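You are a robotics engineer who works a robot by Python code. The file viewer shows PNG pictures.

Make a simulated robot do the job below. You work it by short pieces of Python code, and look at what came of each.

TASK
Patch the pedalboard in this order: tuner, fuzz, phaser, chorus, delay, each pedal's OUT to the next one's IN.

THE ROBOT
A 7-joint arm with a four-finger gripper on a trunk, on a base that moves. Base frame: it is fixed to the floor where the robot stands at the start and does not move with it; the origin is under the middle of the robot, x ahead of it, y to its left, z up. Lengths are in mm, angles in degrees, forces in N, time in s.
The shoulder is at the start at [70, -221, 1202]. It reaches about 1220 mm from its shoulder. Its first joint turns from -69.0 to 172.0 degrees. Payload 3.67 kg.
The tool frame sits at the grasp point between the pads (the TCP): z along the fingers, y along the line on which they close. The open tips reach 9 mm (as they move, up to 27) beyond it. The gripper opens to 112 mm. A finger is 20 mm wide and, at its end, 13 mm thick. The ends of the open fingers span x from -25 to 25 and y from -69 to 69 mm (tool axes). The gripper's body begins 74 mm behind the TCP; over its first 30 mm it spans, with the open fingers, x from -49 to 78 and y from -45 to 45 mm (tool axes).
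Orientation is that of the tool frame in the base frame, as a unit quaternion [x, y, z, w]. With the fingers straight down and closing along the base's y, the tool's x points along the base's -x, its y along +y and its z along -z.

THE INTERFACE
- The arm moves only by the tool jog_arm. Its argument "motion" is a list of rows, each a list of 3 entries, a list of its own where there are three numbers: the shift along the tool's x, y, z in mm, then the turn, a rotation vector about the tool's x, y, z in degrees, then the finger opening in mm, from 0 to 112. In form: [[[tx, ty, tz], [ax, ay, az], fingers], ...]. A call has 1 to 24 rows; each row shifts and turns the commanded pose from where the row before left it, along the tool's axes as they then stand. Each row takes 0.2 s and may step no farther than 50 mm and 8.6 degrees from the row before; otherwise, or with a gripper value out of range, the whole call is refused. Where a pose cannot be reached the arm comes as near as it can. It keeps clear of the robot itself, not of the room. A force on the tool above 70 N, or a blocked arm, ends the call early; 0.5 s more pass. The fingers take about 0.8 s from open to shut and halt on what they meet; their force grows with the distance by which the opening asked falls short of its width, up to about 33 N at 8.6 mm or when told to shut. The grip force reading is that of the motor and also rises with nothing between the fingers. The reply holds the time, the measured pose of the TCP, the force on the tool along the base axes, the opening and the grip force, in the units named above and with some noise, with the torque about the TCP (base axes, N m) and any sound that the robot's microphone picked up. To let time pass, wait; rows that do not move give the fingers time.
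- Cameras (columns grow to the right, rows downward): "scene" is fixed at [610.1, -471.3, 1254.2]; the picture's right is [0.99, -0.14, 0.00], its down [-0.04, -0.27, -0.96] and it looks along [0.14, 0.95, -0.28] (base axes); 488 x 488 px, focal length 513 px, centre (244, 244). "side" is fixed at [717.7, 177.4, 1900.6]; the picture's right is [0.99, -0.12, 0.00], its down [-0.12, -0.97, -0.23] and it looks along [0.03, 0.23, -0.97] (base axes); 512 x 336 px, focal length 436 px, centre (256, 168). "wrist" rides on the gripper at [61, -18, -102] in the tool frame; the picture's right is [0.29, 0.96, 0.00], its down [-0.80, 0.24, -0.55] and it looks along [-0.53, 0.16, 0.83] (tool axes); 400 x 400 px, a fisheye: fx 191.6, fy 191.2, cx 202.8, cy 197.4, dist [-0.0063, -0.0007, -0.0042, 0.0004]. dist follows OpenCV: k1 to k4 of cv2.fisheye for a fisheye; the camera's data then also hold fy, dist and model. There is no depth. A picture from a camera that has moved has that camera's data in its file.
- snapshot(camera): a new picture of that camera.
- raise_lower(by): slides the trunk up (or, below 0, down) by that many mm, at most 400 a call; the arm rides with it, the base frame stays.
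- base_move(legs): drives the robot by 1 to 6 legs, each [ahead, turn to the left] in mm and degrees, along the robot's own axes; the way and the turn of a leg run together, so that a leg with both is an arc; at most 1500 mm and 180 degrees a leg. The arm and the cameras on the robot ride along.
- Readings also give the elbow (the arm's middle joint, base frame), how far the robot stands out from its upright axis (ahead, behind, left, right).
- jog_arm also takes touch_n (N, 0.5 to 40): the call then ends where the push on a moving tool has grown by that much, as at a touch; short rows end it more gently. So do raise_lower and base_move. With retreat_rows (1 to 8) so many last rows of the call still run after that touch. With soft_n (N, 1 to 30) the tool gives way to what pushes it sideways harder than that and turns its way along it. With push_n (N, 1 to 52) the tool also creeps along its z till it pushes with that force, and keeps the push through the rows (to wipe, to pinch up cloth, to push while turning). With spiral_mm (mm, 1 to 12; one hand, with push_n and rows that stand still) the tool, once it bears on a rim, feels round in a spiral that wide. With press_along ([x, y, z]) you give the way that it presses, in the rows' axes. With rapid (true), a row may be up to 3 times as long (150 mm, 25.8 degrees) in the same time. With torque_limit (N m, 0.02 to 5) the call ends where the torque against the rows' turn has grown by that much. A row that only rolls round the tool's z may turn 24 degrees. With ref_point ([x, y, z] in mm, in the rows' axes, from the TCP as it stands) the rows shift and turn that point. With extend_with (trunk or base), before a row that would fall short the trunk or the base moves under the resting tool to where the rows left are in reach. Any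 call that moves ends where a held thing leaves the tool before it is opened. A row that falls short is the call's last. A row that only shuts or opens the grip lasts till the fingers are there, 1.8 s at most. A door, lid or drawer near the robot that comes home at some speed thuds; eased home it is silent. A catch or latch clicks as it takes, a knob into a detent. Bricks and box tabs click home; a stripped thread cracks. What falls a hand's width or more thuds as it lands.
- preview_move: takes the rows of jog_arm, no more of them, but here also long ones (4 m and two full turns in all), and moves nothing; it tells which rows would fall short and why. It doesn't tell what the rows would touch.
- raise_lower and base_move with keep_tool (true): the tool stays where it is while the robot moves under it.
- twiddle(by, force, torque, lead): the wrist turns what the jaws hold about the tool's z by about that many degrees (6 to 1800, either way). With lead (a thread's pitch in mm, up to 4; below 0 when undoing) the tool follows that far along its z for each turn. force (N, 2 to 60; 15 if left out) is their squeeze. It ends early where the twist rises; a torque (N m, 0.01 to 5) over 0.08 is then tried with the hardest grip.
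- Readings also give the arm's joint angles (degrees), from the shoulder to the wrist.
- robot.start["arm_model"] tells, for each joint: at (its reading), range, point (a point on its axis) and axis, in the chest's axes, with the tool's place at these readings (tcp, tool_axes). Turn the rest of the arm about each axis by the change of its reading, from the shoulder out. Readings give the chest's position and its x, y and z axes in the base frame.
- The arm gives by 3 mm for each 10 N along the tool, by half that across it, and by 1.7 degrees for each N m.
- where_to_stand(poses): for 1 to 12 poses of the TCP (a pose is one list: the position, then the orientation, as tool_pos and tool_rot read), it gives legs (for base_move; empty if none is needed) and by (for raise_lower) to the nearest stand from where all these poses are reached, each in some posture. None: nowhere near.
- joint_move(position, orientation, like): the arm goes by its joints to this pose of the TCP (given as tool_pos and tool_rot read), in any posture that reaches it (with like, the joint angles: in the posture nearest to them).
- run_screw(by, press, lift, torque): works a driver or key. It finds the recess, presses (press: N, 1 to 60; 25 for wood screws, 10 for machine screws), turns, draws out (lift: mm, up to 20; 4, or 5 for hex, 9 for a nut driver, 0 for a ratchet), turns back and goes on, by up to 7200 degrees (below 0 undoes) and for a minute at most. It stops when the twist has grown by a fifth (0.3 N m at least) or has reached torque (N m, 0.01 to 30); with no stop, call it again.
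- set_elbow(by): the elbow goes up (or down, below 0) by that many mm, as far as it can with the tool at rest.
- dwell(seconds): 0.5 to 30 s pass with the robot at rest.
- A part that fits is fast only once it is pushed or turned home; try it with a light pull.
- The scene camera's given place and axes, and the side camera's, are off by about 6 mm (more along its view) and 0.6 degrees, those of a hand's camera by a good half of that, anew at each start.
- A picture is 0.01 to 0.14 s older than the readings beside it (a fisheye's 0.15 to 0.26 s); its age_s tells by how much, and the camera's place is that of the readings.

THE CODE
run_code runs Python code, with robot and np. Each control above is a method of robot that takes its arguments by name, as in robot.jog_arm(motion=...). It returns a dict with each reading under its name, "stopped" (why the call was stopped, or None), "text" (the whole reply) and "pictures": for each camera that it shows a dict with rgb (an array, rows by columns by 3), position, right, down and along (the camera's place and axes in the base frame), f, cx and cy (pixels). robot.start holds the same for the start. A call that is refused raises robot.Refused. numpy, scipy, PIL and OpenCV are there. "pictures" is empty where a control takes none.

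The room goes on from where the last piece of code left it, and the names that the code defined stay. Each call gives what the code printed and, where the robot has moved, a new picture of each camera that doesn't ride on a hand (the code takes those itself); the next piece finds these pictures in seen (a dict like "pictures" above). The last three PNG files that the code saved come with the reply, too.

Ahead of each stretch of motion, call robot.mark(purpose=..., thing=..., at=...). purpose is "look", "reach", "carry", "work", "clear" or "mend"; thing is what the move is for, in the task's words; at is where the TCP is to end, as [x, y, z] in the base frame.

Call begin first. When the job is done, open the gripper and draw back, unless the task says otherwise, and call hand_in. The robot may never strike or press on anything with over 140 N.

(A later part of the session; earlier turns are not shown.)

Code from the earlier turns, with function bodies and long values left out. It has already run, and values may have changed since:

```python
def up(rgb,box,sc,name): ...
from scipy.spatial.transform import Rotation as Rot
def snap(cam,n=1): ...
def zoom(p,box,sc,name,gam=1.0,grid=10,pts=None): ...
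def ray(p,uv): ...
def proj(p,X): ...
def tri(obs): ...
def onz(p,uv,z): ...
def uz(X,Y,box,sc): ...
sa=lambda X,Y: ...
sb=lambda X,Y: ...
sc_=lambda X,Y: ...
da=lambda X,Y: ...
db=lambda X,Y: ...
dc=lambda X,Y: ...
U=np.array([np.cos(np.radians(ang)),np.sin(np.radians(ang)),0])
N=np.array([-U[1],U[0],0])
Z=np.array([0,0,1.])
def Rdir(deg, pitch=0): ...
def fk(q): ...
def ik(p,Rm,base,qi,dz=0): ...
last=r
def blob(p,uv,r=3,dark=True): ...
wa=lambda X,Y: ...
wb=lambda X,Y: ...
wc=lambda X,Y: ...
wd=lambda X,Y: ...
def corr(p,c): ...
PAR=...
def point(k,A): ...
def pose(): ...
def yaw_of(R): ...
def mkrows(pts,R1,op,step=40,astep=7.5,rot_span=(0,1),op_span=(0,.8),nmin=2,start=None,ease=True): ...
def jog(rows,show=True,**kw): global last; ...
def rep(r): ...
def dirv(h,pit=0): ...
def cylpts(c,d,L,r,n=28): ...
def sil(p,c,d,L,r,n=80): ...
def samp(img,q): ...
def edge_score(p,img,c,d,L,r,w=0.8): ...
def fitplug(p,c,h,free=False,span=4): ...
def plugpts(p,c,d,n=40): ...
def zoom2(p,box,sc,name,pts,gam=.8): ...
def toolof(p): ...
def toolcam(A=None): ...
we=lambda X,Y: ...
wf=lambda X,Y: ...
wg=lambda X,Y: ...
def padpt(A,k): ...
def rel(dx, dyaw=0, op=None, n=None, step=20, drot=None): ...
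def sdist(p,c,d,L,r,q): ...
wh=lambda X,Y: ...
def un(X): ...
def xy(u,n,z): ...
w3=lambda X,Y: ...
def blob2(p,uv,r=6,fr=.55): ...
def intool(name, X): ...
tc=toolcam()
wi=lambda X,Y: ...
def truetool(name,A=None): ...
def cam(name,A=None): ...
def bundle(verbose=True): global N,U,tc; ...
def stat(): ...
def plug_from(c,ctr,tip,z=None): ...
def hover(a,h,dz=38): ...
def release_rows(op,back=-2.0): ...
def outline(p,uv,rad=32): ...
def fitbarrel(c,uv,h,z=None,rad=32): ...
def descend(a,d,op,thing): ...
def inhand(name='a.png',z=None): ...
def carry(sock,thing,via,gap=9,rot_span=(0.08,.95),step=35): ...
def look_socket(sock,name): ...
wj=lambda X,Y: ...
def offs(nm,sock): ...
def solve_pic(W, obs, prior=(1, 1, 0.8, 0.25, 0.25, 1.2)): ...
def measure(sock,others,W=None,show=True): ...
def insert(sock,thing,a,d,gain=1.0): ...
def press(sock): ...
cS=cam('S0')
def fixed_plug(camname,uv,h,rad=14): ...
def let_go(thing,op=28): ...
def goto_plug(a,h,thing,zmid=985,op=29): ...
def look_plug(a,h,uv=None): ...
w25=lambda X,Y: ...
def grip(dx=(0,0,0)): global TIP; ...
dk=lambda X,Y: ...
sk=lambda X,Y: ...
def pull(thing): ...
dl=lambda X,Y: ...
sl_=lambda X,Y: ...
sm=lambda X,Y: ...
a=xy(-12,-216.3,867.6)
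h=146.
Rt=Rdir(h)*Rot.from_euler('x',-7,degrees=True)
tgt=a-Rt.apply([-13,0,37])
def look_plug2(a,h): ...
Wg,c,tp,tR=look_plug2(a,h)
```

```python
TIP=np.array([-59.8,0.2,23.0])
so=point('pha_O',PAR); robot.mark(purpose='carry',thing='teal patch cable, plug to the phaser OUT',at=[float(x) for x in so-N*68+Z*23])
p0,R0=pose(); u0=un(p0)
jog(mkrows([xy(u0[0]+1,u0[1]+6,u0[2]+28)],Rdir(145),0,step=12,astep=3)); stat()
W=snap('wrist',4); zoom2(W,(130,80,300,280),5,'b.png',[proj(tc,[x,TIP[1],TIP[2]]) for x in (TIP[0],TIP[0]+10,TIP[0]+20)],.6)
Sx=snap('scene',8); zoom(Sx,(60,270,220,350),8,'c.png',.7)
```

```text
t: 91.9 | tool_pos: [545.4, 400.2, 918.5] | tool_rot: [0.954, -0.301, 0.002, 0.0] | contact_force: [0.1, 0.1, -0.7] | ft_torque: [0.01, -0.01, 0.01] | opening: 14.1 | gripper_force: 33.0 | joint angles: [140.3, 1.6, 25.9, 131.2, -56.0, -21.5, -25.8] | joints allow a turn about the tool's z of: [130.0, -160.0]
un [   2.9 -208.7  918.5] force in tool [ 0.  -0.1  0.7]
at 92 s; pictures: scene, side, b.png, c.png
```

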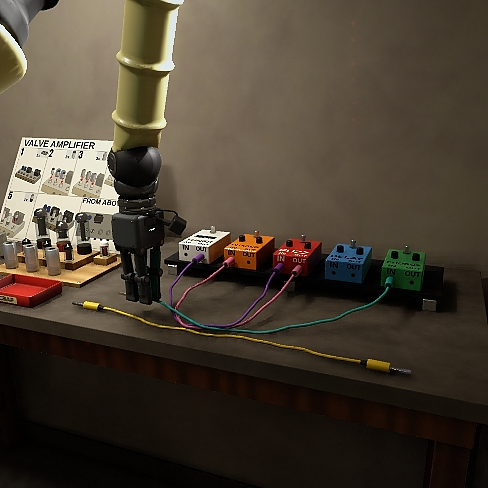

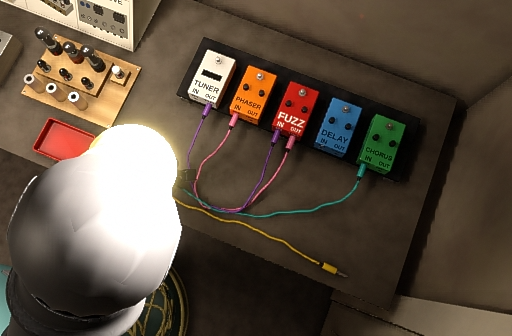

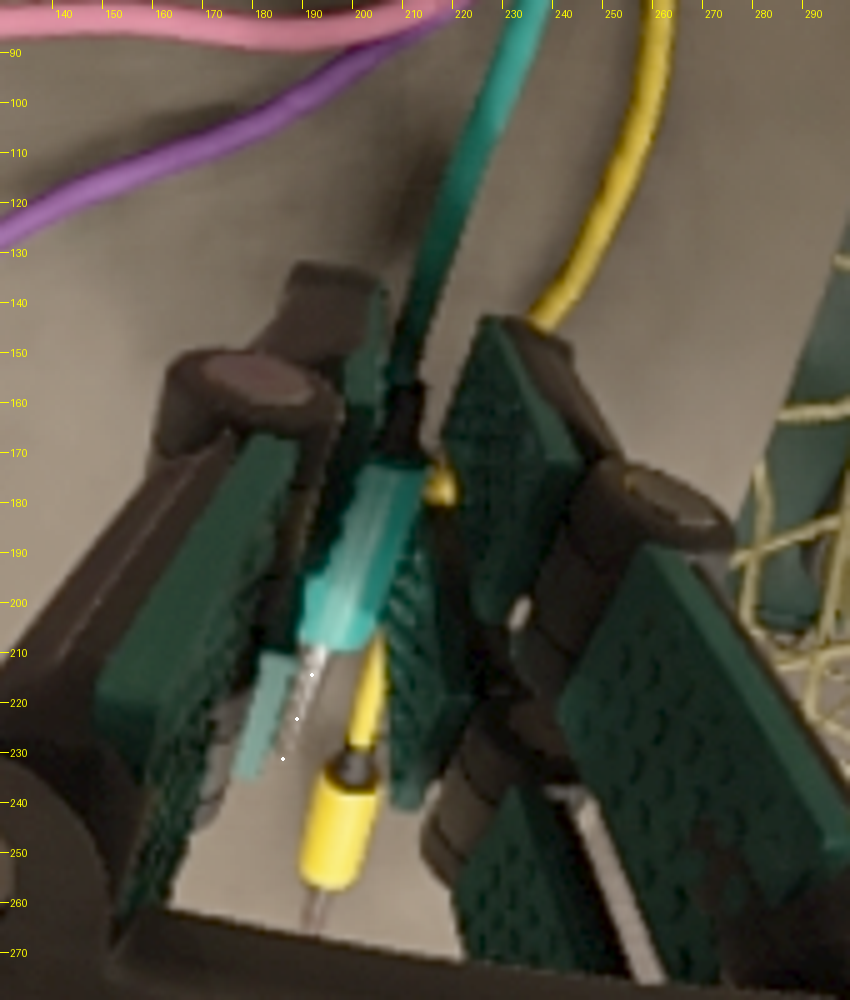

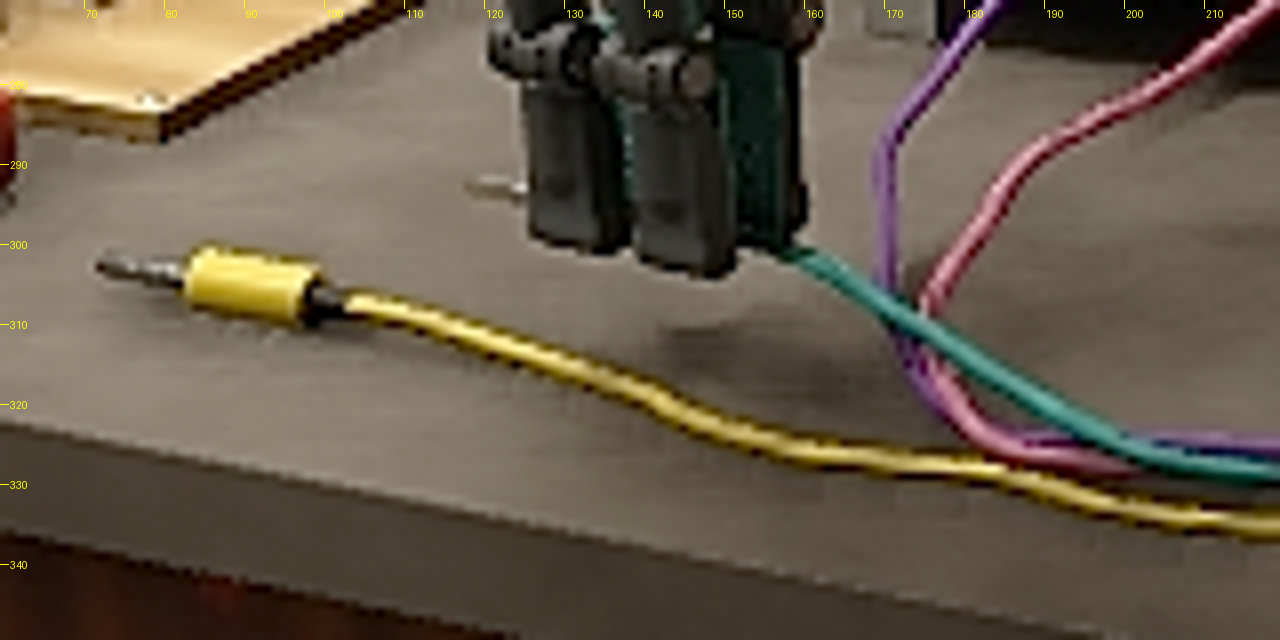

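```python
tp,tR=toolof(W); tp=(tp+pose()[0])/2
o,dd=ray(cS,uz(467,186,(60,270),8)); ol,dl_=tR.inv().apply(o-tp),tR.inv().apply(dd); print('tip in tool',ol-dl_*ol[1]/dl_[1])
zoom2(Sx,(105,275,165,315),18,'c.png',[proj(cS,tp+tR.apply(x)) for x in [TIP,TIP+[15,0,0],[-24.7,20,26.8],[-5.3,20,26.8],[5.3,20,26.8],[24.7,20,26.8]]],.6)
carry('pha_O','teal patch cable, plug to the phaser OUT',[xy(25,-185,952),xy(85,-135,965),xy(122,-100,947)],gap=8,step=30,rot_span=(0,.9))
a,d,W,obs=measure('pha_O',['del_I','del_O'])
zoom2(W,(0,0,400,300),3,'a.png',[o[1] for o in obs],.7)
```

```text
tip in tool [-58.3   0.   25.6]
12 [127.2 -67.7 934.3]
t: 94.9 | tool_pos: [722.5, 464.7, 933.9] | tool_rot: [-0.507, 0.862, -0.002, 0.001] | contact_force: [0.6, 0.5, 0.1] | ft_torque: [0.03, 0.02, 0.01] | opening: 14.1 | gripper_force: 33.1 | joint angles: [137.5, 2.6, 13.2, 111.7, -23.2, -28.8, 13.2] | joints allow a turn about the tool's z of: [110.0, -220.0]
blob touches border (np.int64(184), np.int64(238))
blob touches border (np.int64(5), np.int64(177))
socket in tool [-66.5  -1.7  22.5] axis [-99.9  -3.4  -0.1] off [-6.7 -1.9 -0.5] res [ 0.  -0.  -1.6 -5.4  2.9  1.4] e [ 0.8 -0.8  0.5 -0.1  0.1 -1.8] z 933.8189599860925 933.9
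at 95 s; pictures: scene, side, c.png, b.png, a.png
```

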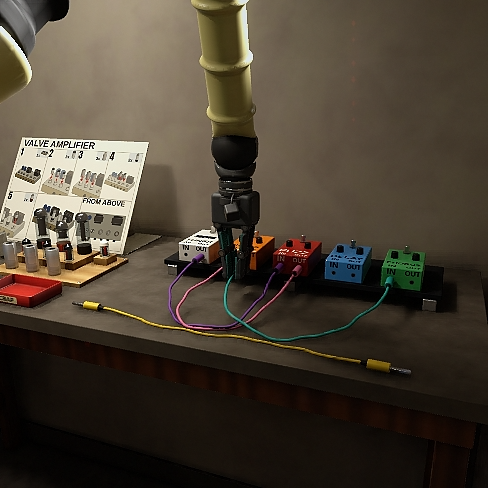

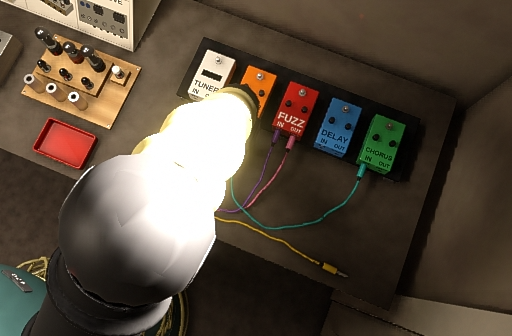

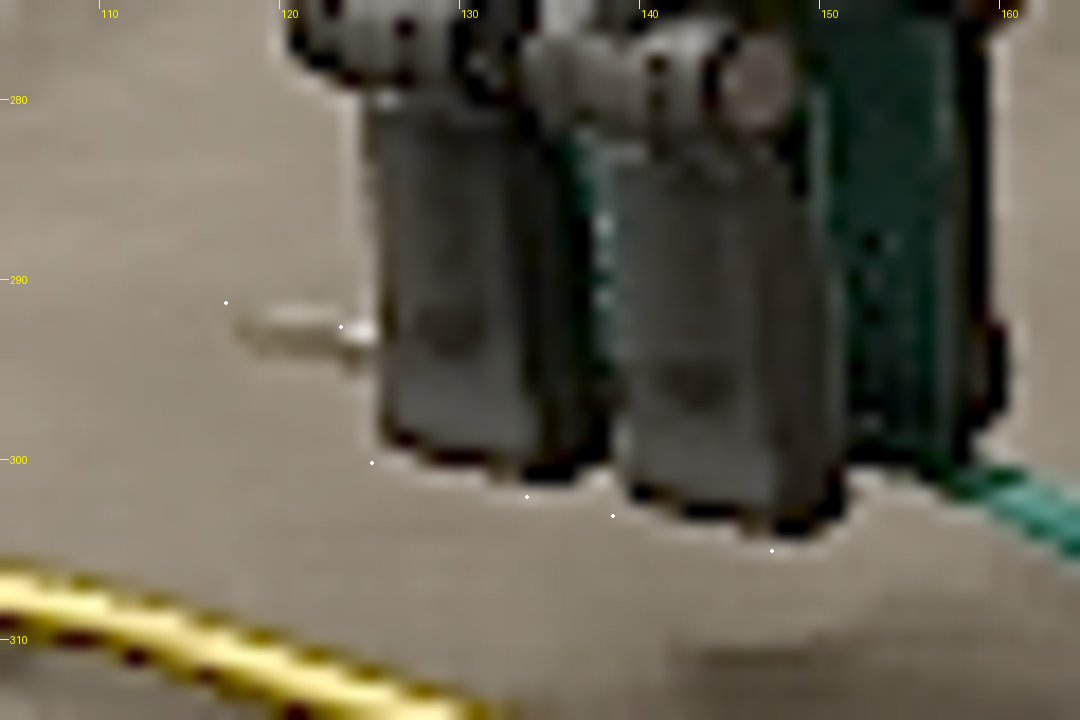

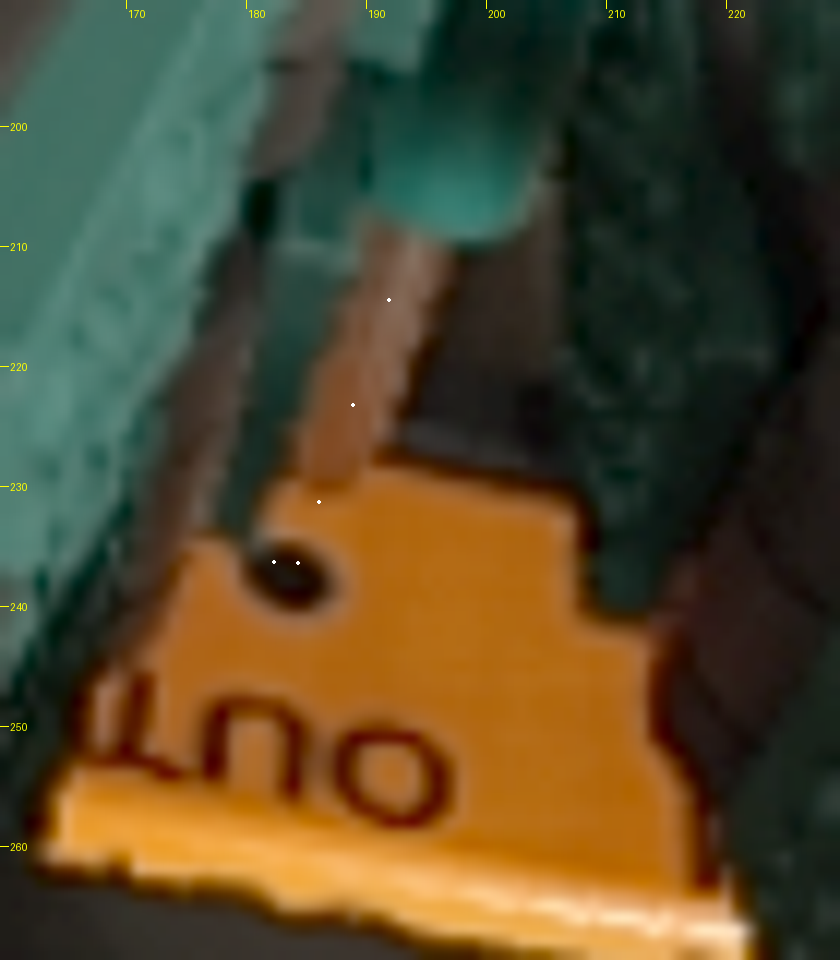

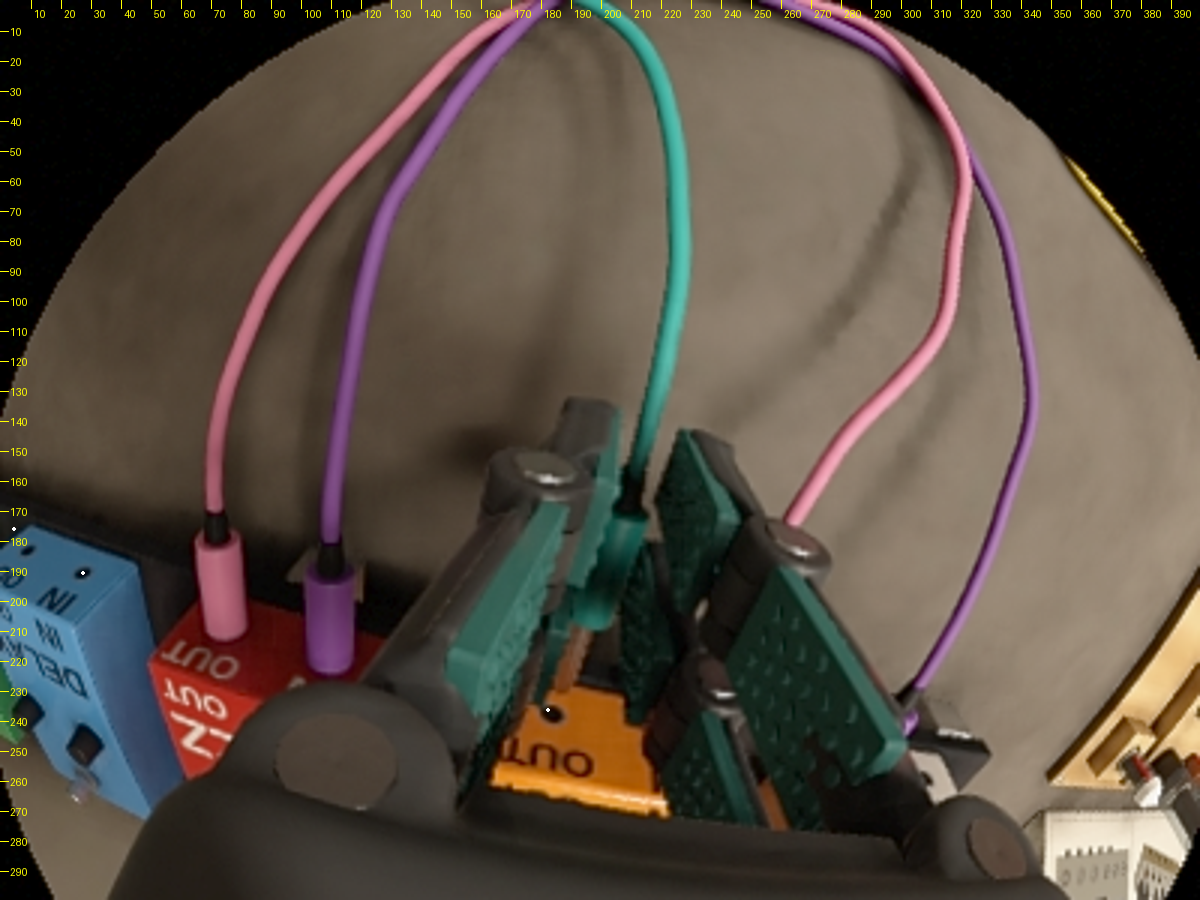

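```python
obs=[('pha_O',np.array(uz(290,578,(160,190),12))),obs[1],('del_O',np.array(blob2(W,w3(27,550),r=3))),('tun_I',np.array(w3(928,781)))]
tp,tR,rr=solve_pic(W,obs[:3]); so=point('pha_O',PAR); a=tR.inv().apply(so-tp); d=tR.inv().apply(N*100)
TIP=np.array([-59.5,0.3,23.7]); print(a,d,a-TIP,rr.x,rr.fun[:-6]*.3,tp)
```

```text
[-67.   -0.2  21.9] [-100.    -0.1   -0.2] [-7.5 -0.5 -1.8] [ 1.3  0.1  1.  -0.   0.1  0.1] [ 0.  -0.1  0.1  0.  -0.1 -0. ] [722.5 464.2 933.3]
at 95 s; pictures: none, as the robot has not moved
```

```python
ok=insert('pha_O','teal patch cable, plug into the phaser OUT',a,d,gain=.7)
if ok: pull('teal plug in the phaser OUT')
W=snap('wrist',4); zoom2(W,(160,160,300,280),6,'b.png',[],.5)
```

```text
t: 96.9 | tool_pos: [732.1, 481.9, 934.4] | tool_rot: [-0.507, 0.862, -0.002, 0.001] | contact_force: [-0.4, -3.6, 0.7] | ft_torque: [-0.05, -0.04, -0.06] | opening: 14.1 | gripper_force: 32.5 | joint angles: [136.5, 2.4, 13.6, 108.9, -22.7, -30.6, 12.9] | joints allow a turn about the tool's z of: [110.0, -220.0]
un [126.6 -46.7 934.4] force in tool [ 3.3 -1.4 -0.7]
depth 12.699184394351171
t: 99.7 | tool_pos: [742.3, 497.7, 934.5] | tool_rot: [-0.506, 0.862, -0.004, -0.006] | contact_force: [-2.5, -5.8, 1.2] | ft_torque: [-0.13, 0.03, -0.08] | opening: 14.1 | gripper_force: 32.9 | joint angles: [134.9, 2.4, 14.2, 105.5, -22.0, -33.4, 12.0] | joints allow a turn about the tool's z of: [110.0, -220.0] | heard: snap | stopped in row 11: the force on the tool changed by as much as was asked; the commanded pose now lies on the row's line, as far along as the tool got
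un [127.9 -27.9 934.5] force in tool [ 6.3 -0.6 -1.1]
depth 31.46343863288869
t: 100.4 | tool_pos: [742.2, 497.4, 934.1] | tool_rot: [-0.507, 0.862, -0.001, -0.002] | contact_force: [3.8, 3.7, -1.4] | ft_torque: [0.01, -0.06, 0.0] | opening: 14.1 | gripper_force: 33.3 | joint angles: [135.1, 2.6, 14.1, 106.0, -22.1, -32.5, 12.1] | joints allow a turn about the tool's z of: [110.0, -220.0]
un [127.9 -28.2 934.1] force in tool [-5.1 -1.5  1.4]
at 100 s; pictures: scene, side, b.png
```

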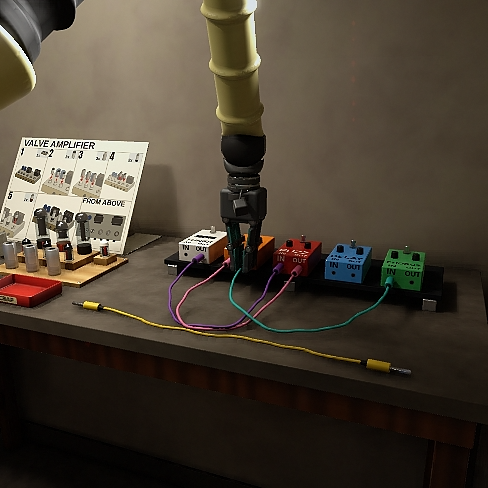

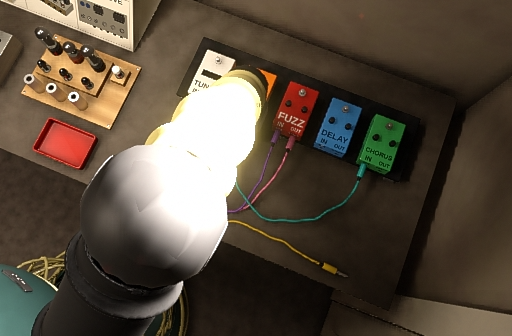

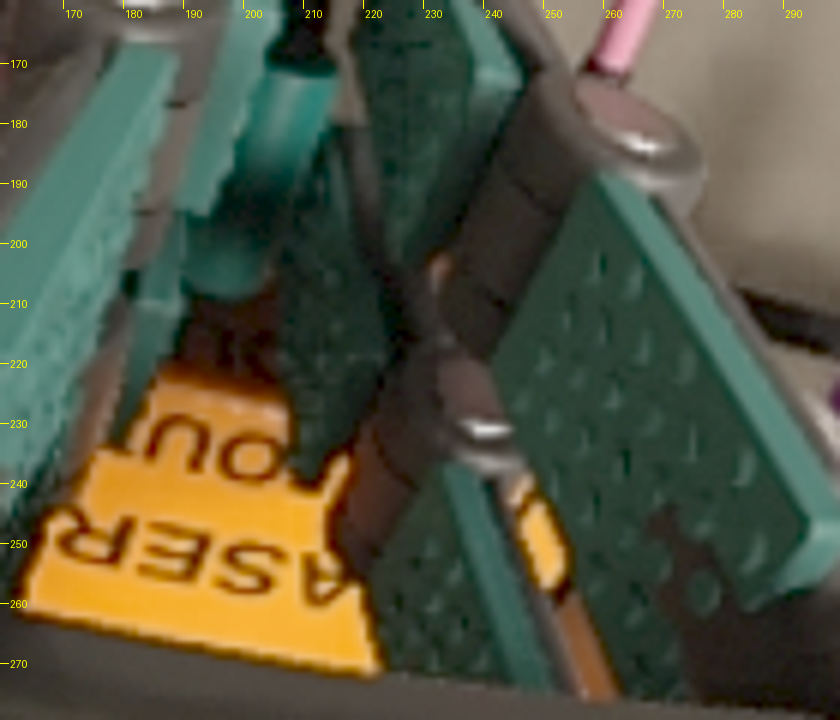

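```python
a,h=fixed_plug('scene',(378,366),-32,22); a2,h2=fixed_plug('side',(329,268),-32)
a=(a+a2)/2; h=(h+h2)/2
let_go('teal plug in the phaser OUT',op=22)
goto_plug(a,h,'yellow patch cable, right plug',zmid=980)
at,d=look_plug(a,h)
```

```text
scene [894.6 159.7 867.6] -30.8 [30.5  6.5] [ 425.  -249.6  867.6]
side [894.2 158.9 867.6] -31.4 [30.5  7. ] [ 425.  -250.6  867.6]
14
t: 105.1 | tool_pos: [883.7, 166.4, 926.8] | tool_rot: [0.27, 0.963, 0.0, -0.002] | contact_force: [-0.8, 0.4, -0.3] | ft_torque: [-0.03, 0.01, 0.02] | opening: 28.9 | gripper_force: 0.1 | joint angles: [143.3, 13.6, -19.9, 120.0, 4.7, -21.2, 48.6] | joints allow a turn about the tool's z of: [180.0, -280.0]
[896.4 157.6 867.6] -32.49570462720803 [29.6  6.9] tool [-14.7  -1.2  59.9] [-100.    -2.4   -0.3]
at 105 s; pictures: scene, side, a.png, b.png
```

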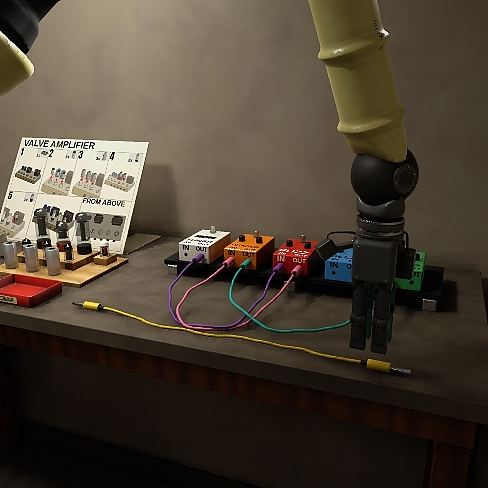

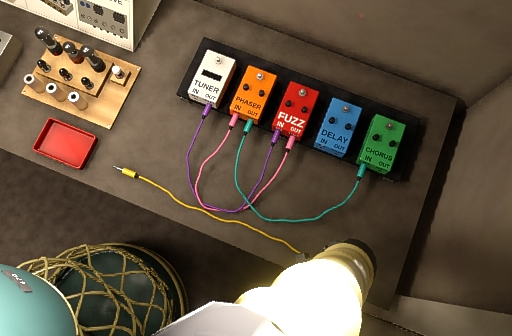

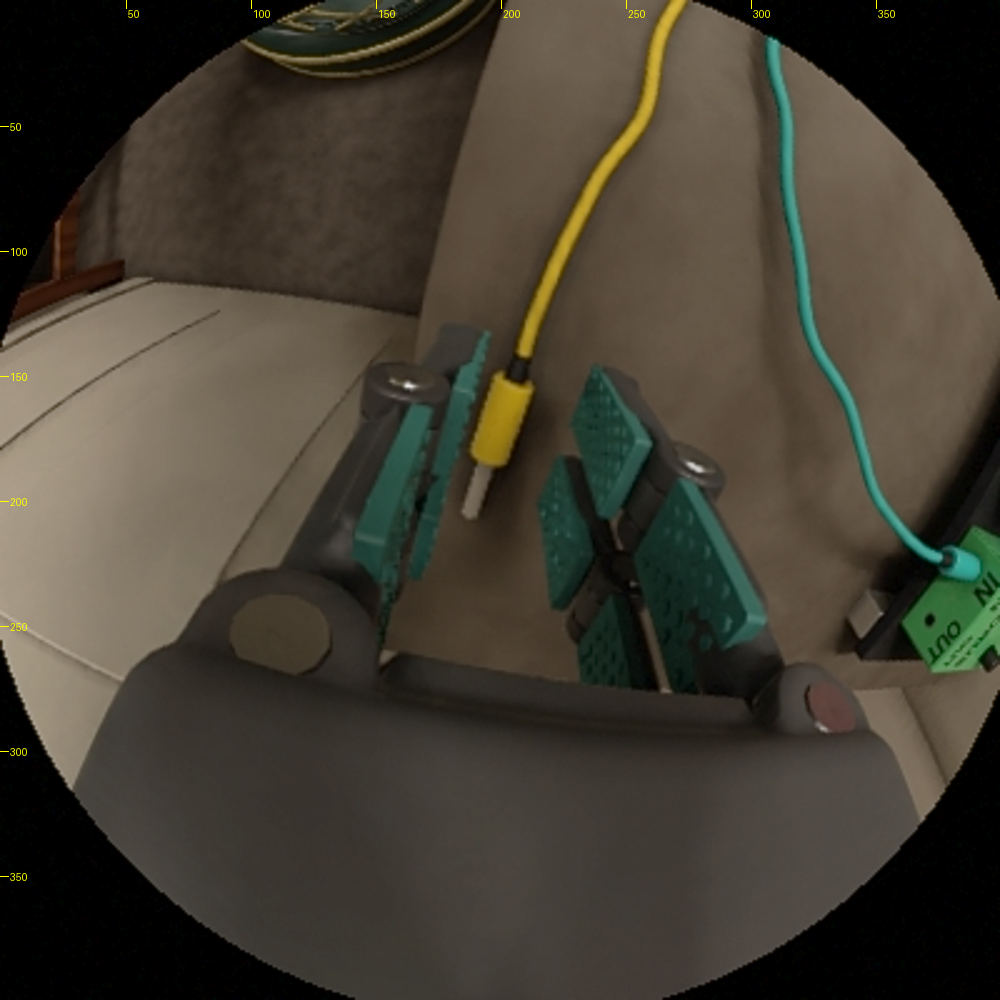

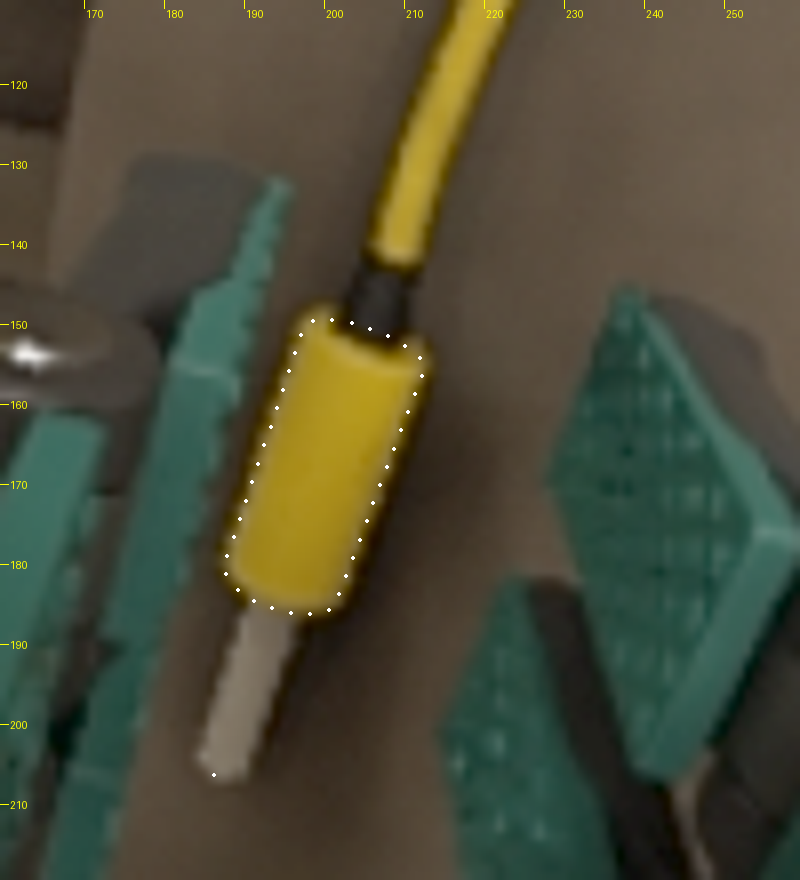

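```python
descend(np.array([-13.2,-0.8,59.3]),np.array([-100,-1.5,0]),26,'yellow patch cable, right plug')
W=inhand()
```

```text
t: 106.4 | tool_pos: [885.0, 164.8, 888.4] | tool_rot: [0.274, 0.962, 0.001, -0.001] | contact_force: [0.3, 0.2, -0.8] | ft_torque: [-0.03, 0.0, 0.02] | opening: 25.9 | gripper_force: 0.1 | joint angles: [139.2, 15.1, -18.9, 119.2, 5.3, -17.8, 48.4] | joints allow a turn about the tool's z of: [180.0, -290.0]
z 20.354280200467997
[-13.3  -1.5  20.4] 180.1550351246964 [28.9  6.8]
at 106 s; pictures: scene, side, a.png
```

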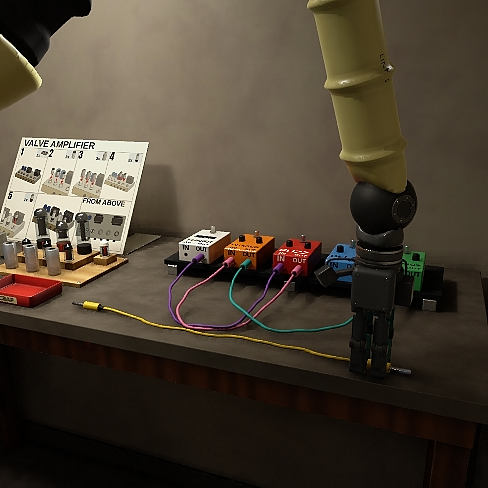

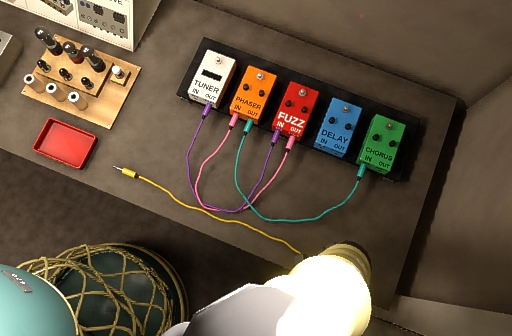

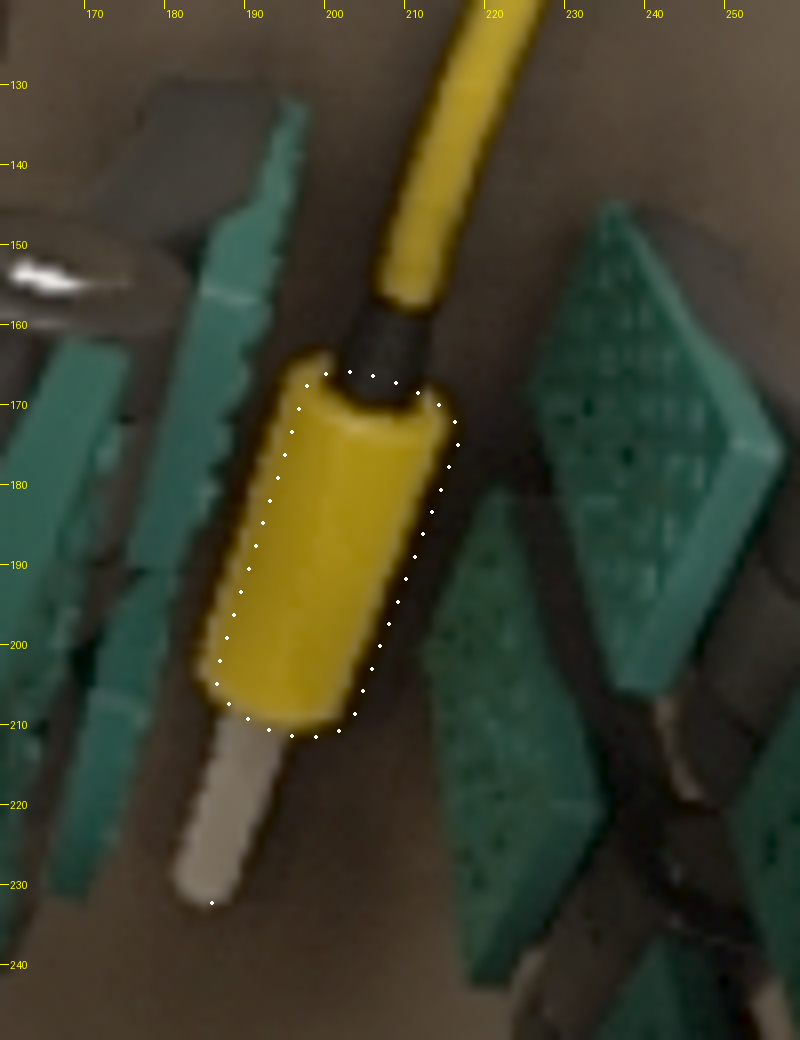

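```python
Wg,z=grip()
assert 12<last['opening']<16
TIP=np.array([-59.0,0.2,z])
zoom2(Wg,(160,190,230,270),8,'c.png',[proj(tc,[x,TIP[1],TIP[2]]) for x in (TIP[0],TIP[0]+10,TIP[0]+20)],.6)
p0,_=pose(); u0=un(p0)
carry('cho_O','yellow patch cable, plug to the chorus OUT',[xy(u0[0]+4,u0[1]+8,u0[2]+30),xy(444,-160,943),xy(451,-105,936)],gap=8,step=32)
a,d,W,obs=measure('cho_O',[])
zoom2(W,(0,0,400,300),3,'a.png',[o[1] for o in obs],.7)
```

```text
t: 106.9 | tool_pos: [885.3, 165.7, 887.7] | tool_rot: [0.276, 0.961, 0.002, 0.002] | contact_force: [-0.9, -0.3, 1.7] | mean force: [0.09, -0.25, 0.27] | ft_torque: [-0.02, 0.0, -0.04] | opening: 14.3 | gripper_force: 32.8 | joint angles: [139.1, 14.9, -18.8, 119.4, 5.5, -17.4, 48.7] | joints allow a turn about the tool's z of: [180.0, -290.0]
z in hand 20.022479456659084
13 [451.3 -66.9 931.3]
t: 110.0 | tool_pos: [1004.5, 304.9, 931.6] | tool_rot: [-0.506, 0.863, 0.004, -0.001] | contact_force: [0.3, -0.9, 0.2] | ft_torque: [-0.03, 0.03, 0.0] | opening: 14.3 | gripper_force: 32.7 | joint angles: [133.9, 26.7, 1.7, 94.5, -29.9, -40.6, -10.3] | joints allow a turn about the tool's z of: [250.0, -180.0]
socket in tool [-67.6  -0.1  20.1] axis [-100.    -0.1    0.5] off [-8.6 -0.3  0. ] res [0. 0.] e [-0.2  0.1 -0.2 -0.  -0.  -0.2] z 931.0047987749166 931.6
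at 110 s; pictures: scene, side, c.png, b.png, a.png
```

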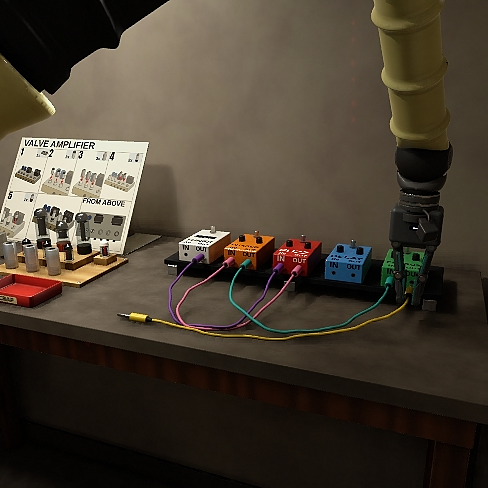

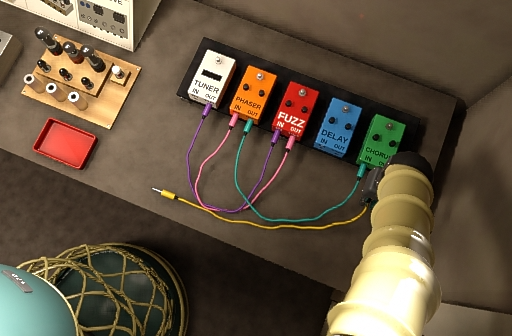

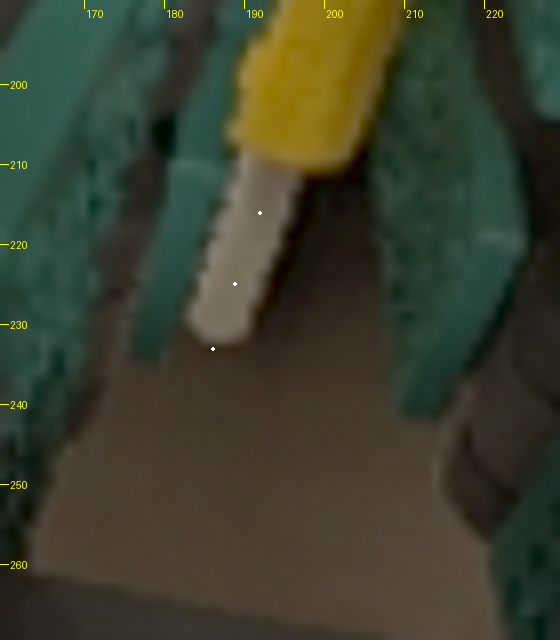

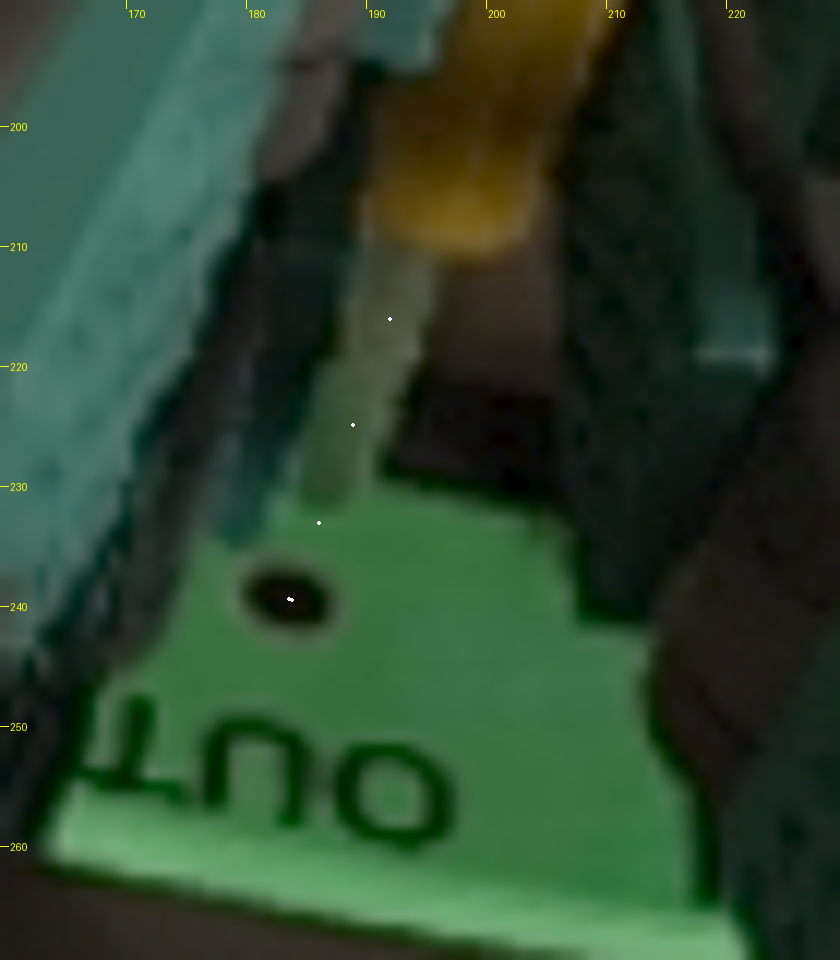

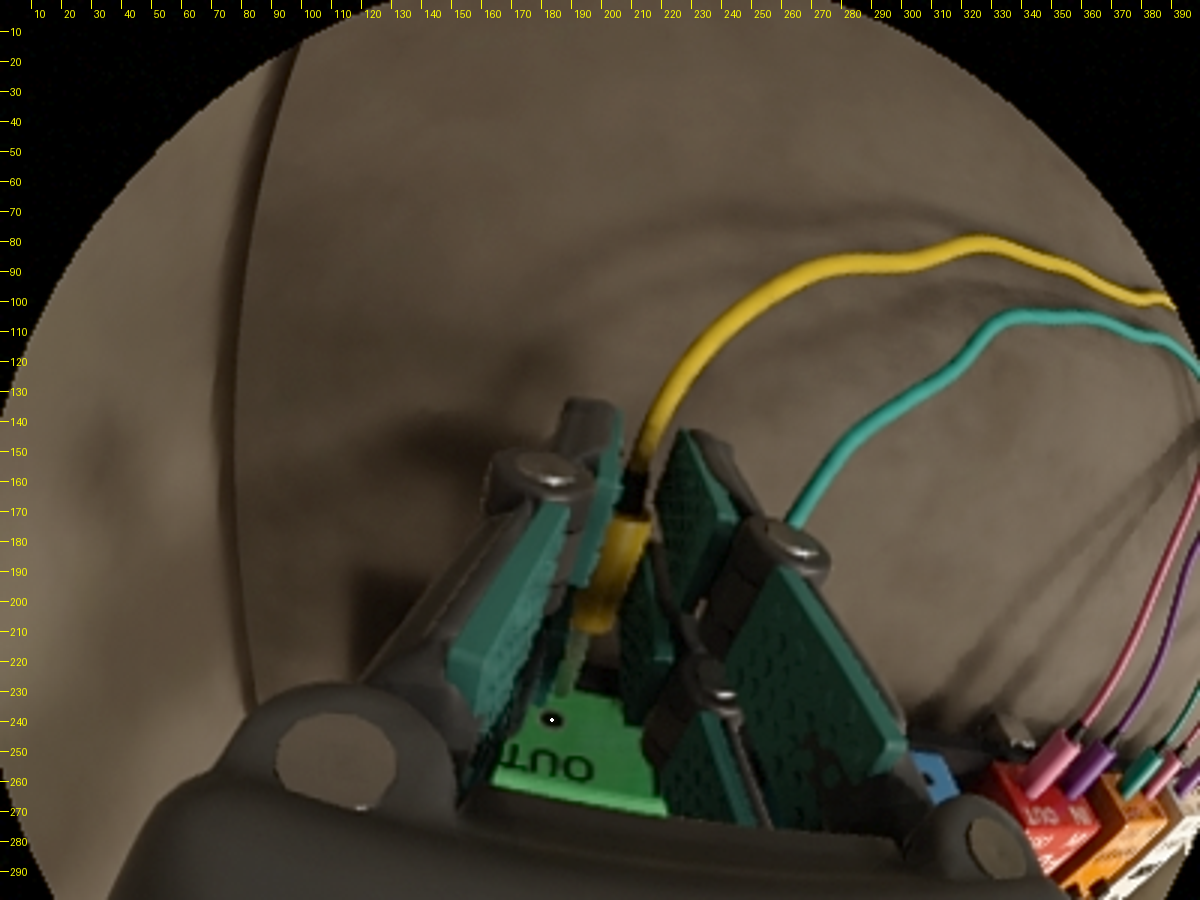

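```python
ok=insert('cho_O','yellow patch cable, plug into the chorus OUT',a,d,gain=.5)
if ok: pull('yellow plug in the chorus OUT')
W=snap('wrist',4); zoom2(W,(160,160,300,280),6,'b.png',[],.5)
Sx=snap('scene',8); Dx=snap('side',8)
zoom(Dx,(130,150,290,250),9,'a.png',.7)
```

```text
t: 111.9 | tool_pos: [1011.7, 315.9, 932.6] | tool_rot: [-0.507, 0.862, 0.002, -0.002] | contact_force: [-2.1, -2.6, 1.8] | ft_torque: [0.09, -0.01, 0.0] | opening: 14.3 | gripper_force: 33.1 | joint angles: [132.7, 26.1, 2.4, 92.5, -29.4, -41.9, -10.5] | joints allow a turn about the tool's z of: [250.0, -180.0] | stopped in row 7: the force on the tool changed by as much as was asked; the commanded pose now lies on the row's line, as far along as the tool got
un [451.6 -56.2 932.6] force in tool [ 3.3  0.6 -1.8]
depth 2.676759938110216
at 112 s; pictures: scene, side, b.png, a.png
```

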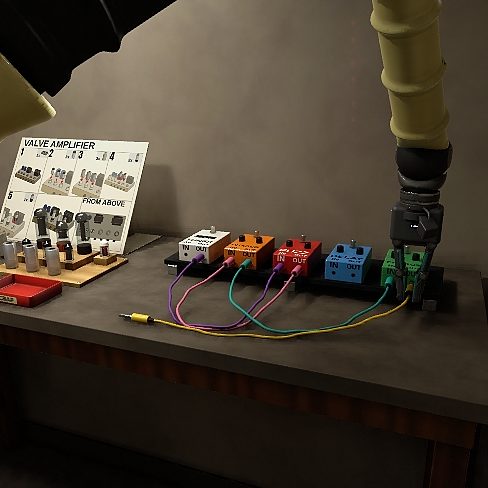

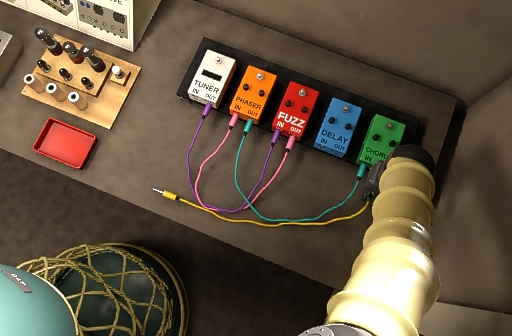

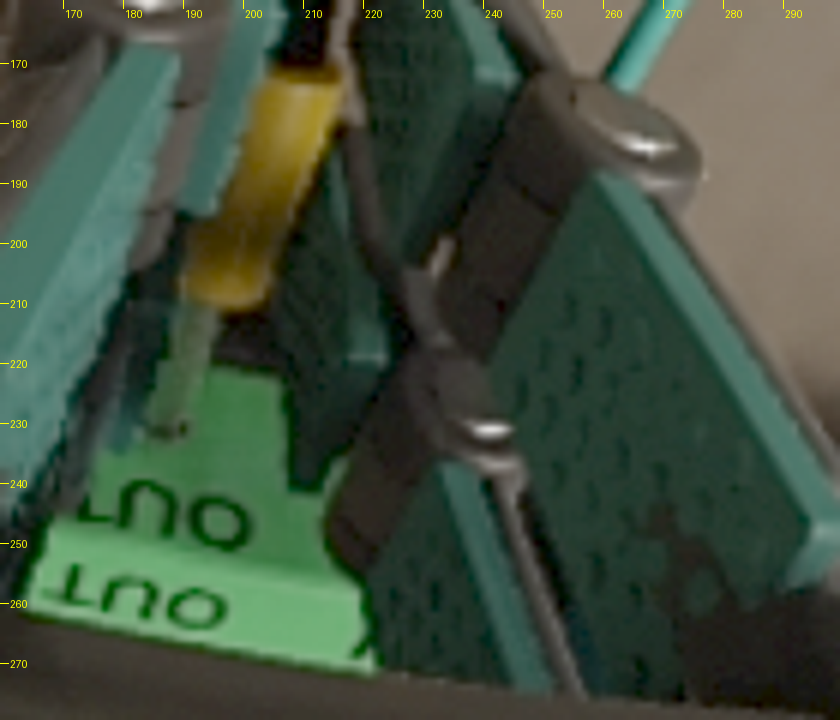

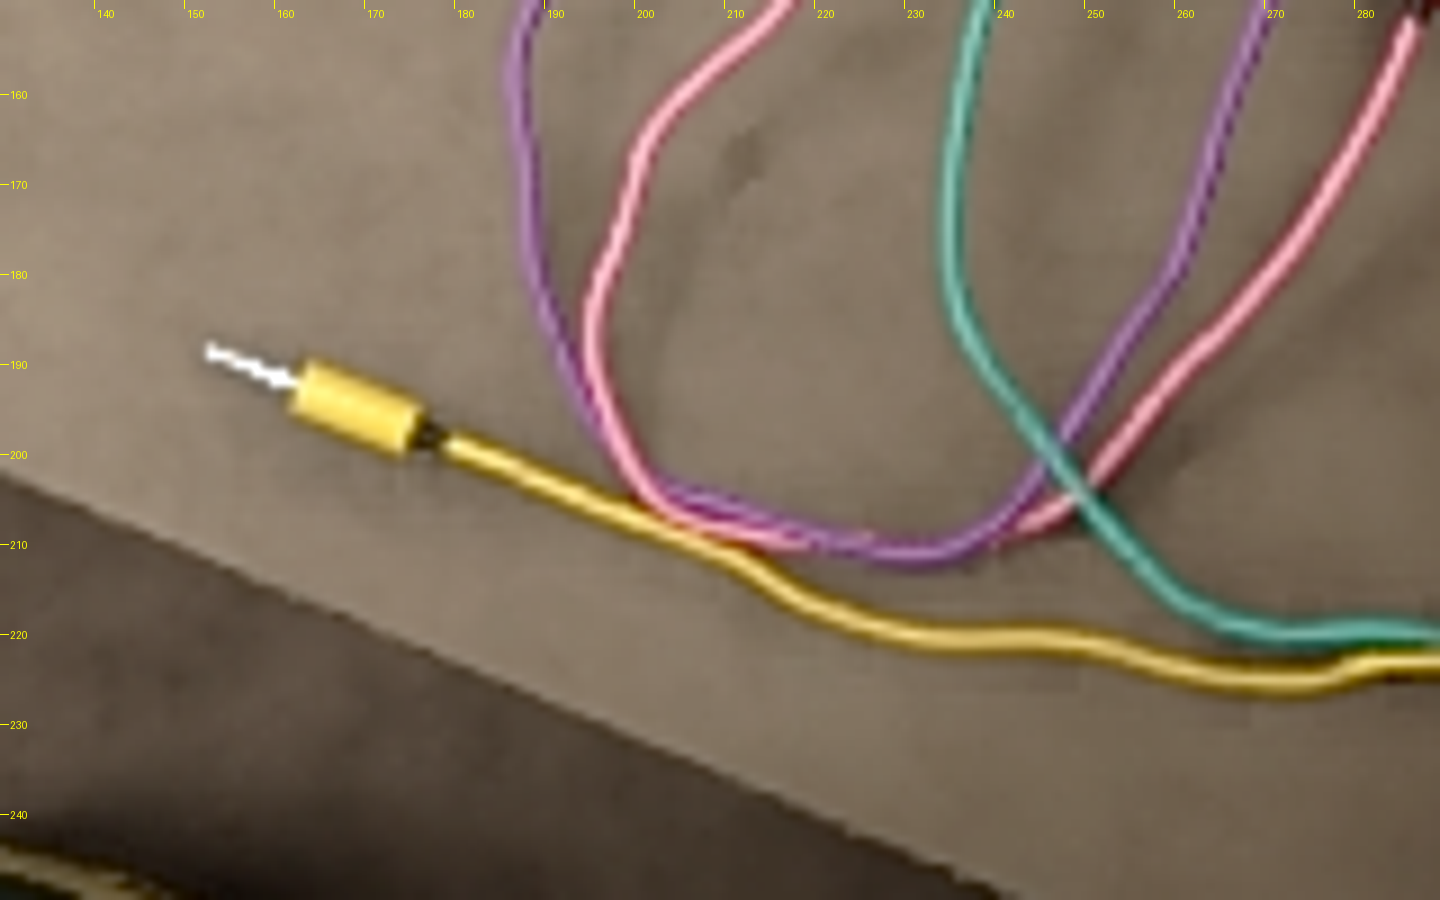

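```python
W=snap('wrist',8); c=corr(W,PAR['wrist']); so=point('cho_O',PAR)
ring=[proj(c,so+3.4*(U*np.cos(t)+Z*np.sin(t))) for t in np.linspace(0,6.28,12)]
zoom2(W,(170,205,210,250),22,'b.png',[],.6)
zoom2(W,(170,205,210,250),22,'a.png',ring+[proj(tc,TIP)],.6)
print(toolof(W)[0],last['tool_pos'],last['ft_torque'],pose()[1].inv().apply(last['ft_torque'])*1000)
```

```text
[1010.7  316.4  932.1] [1011.7, 315.9, 932.6] [0.09, -0.01, 0.0] [-35.  -83.5  -0.5]
at 112 s; pictures: b.png, a.png
```

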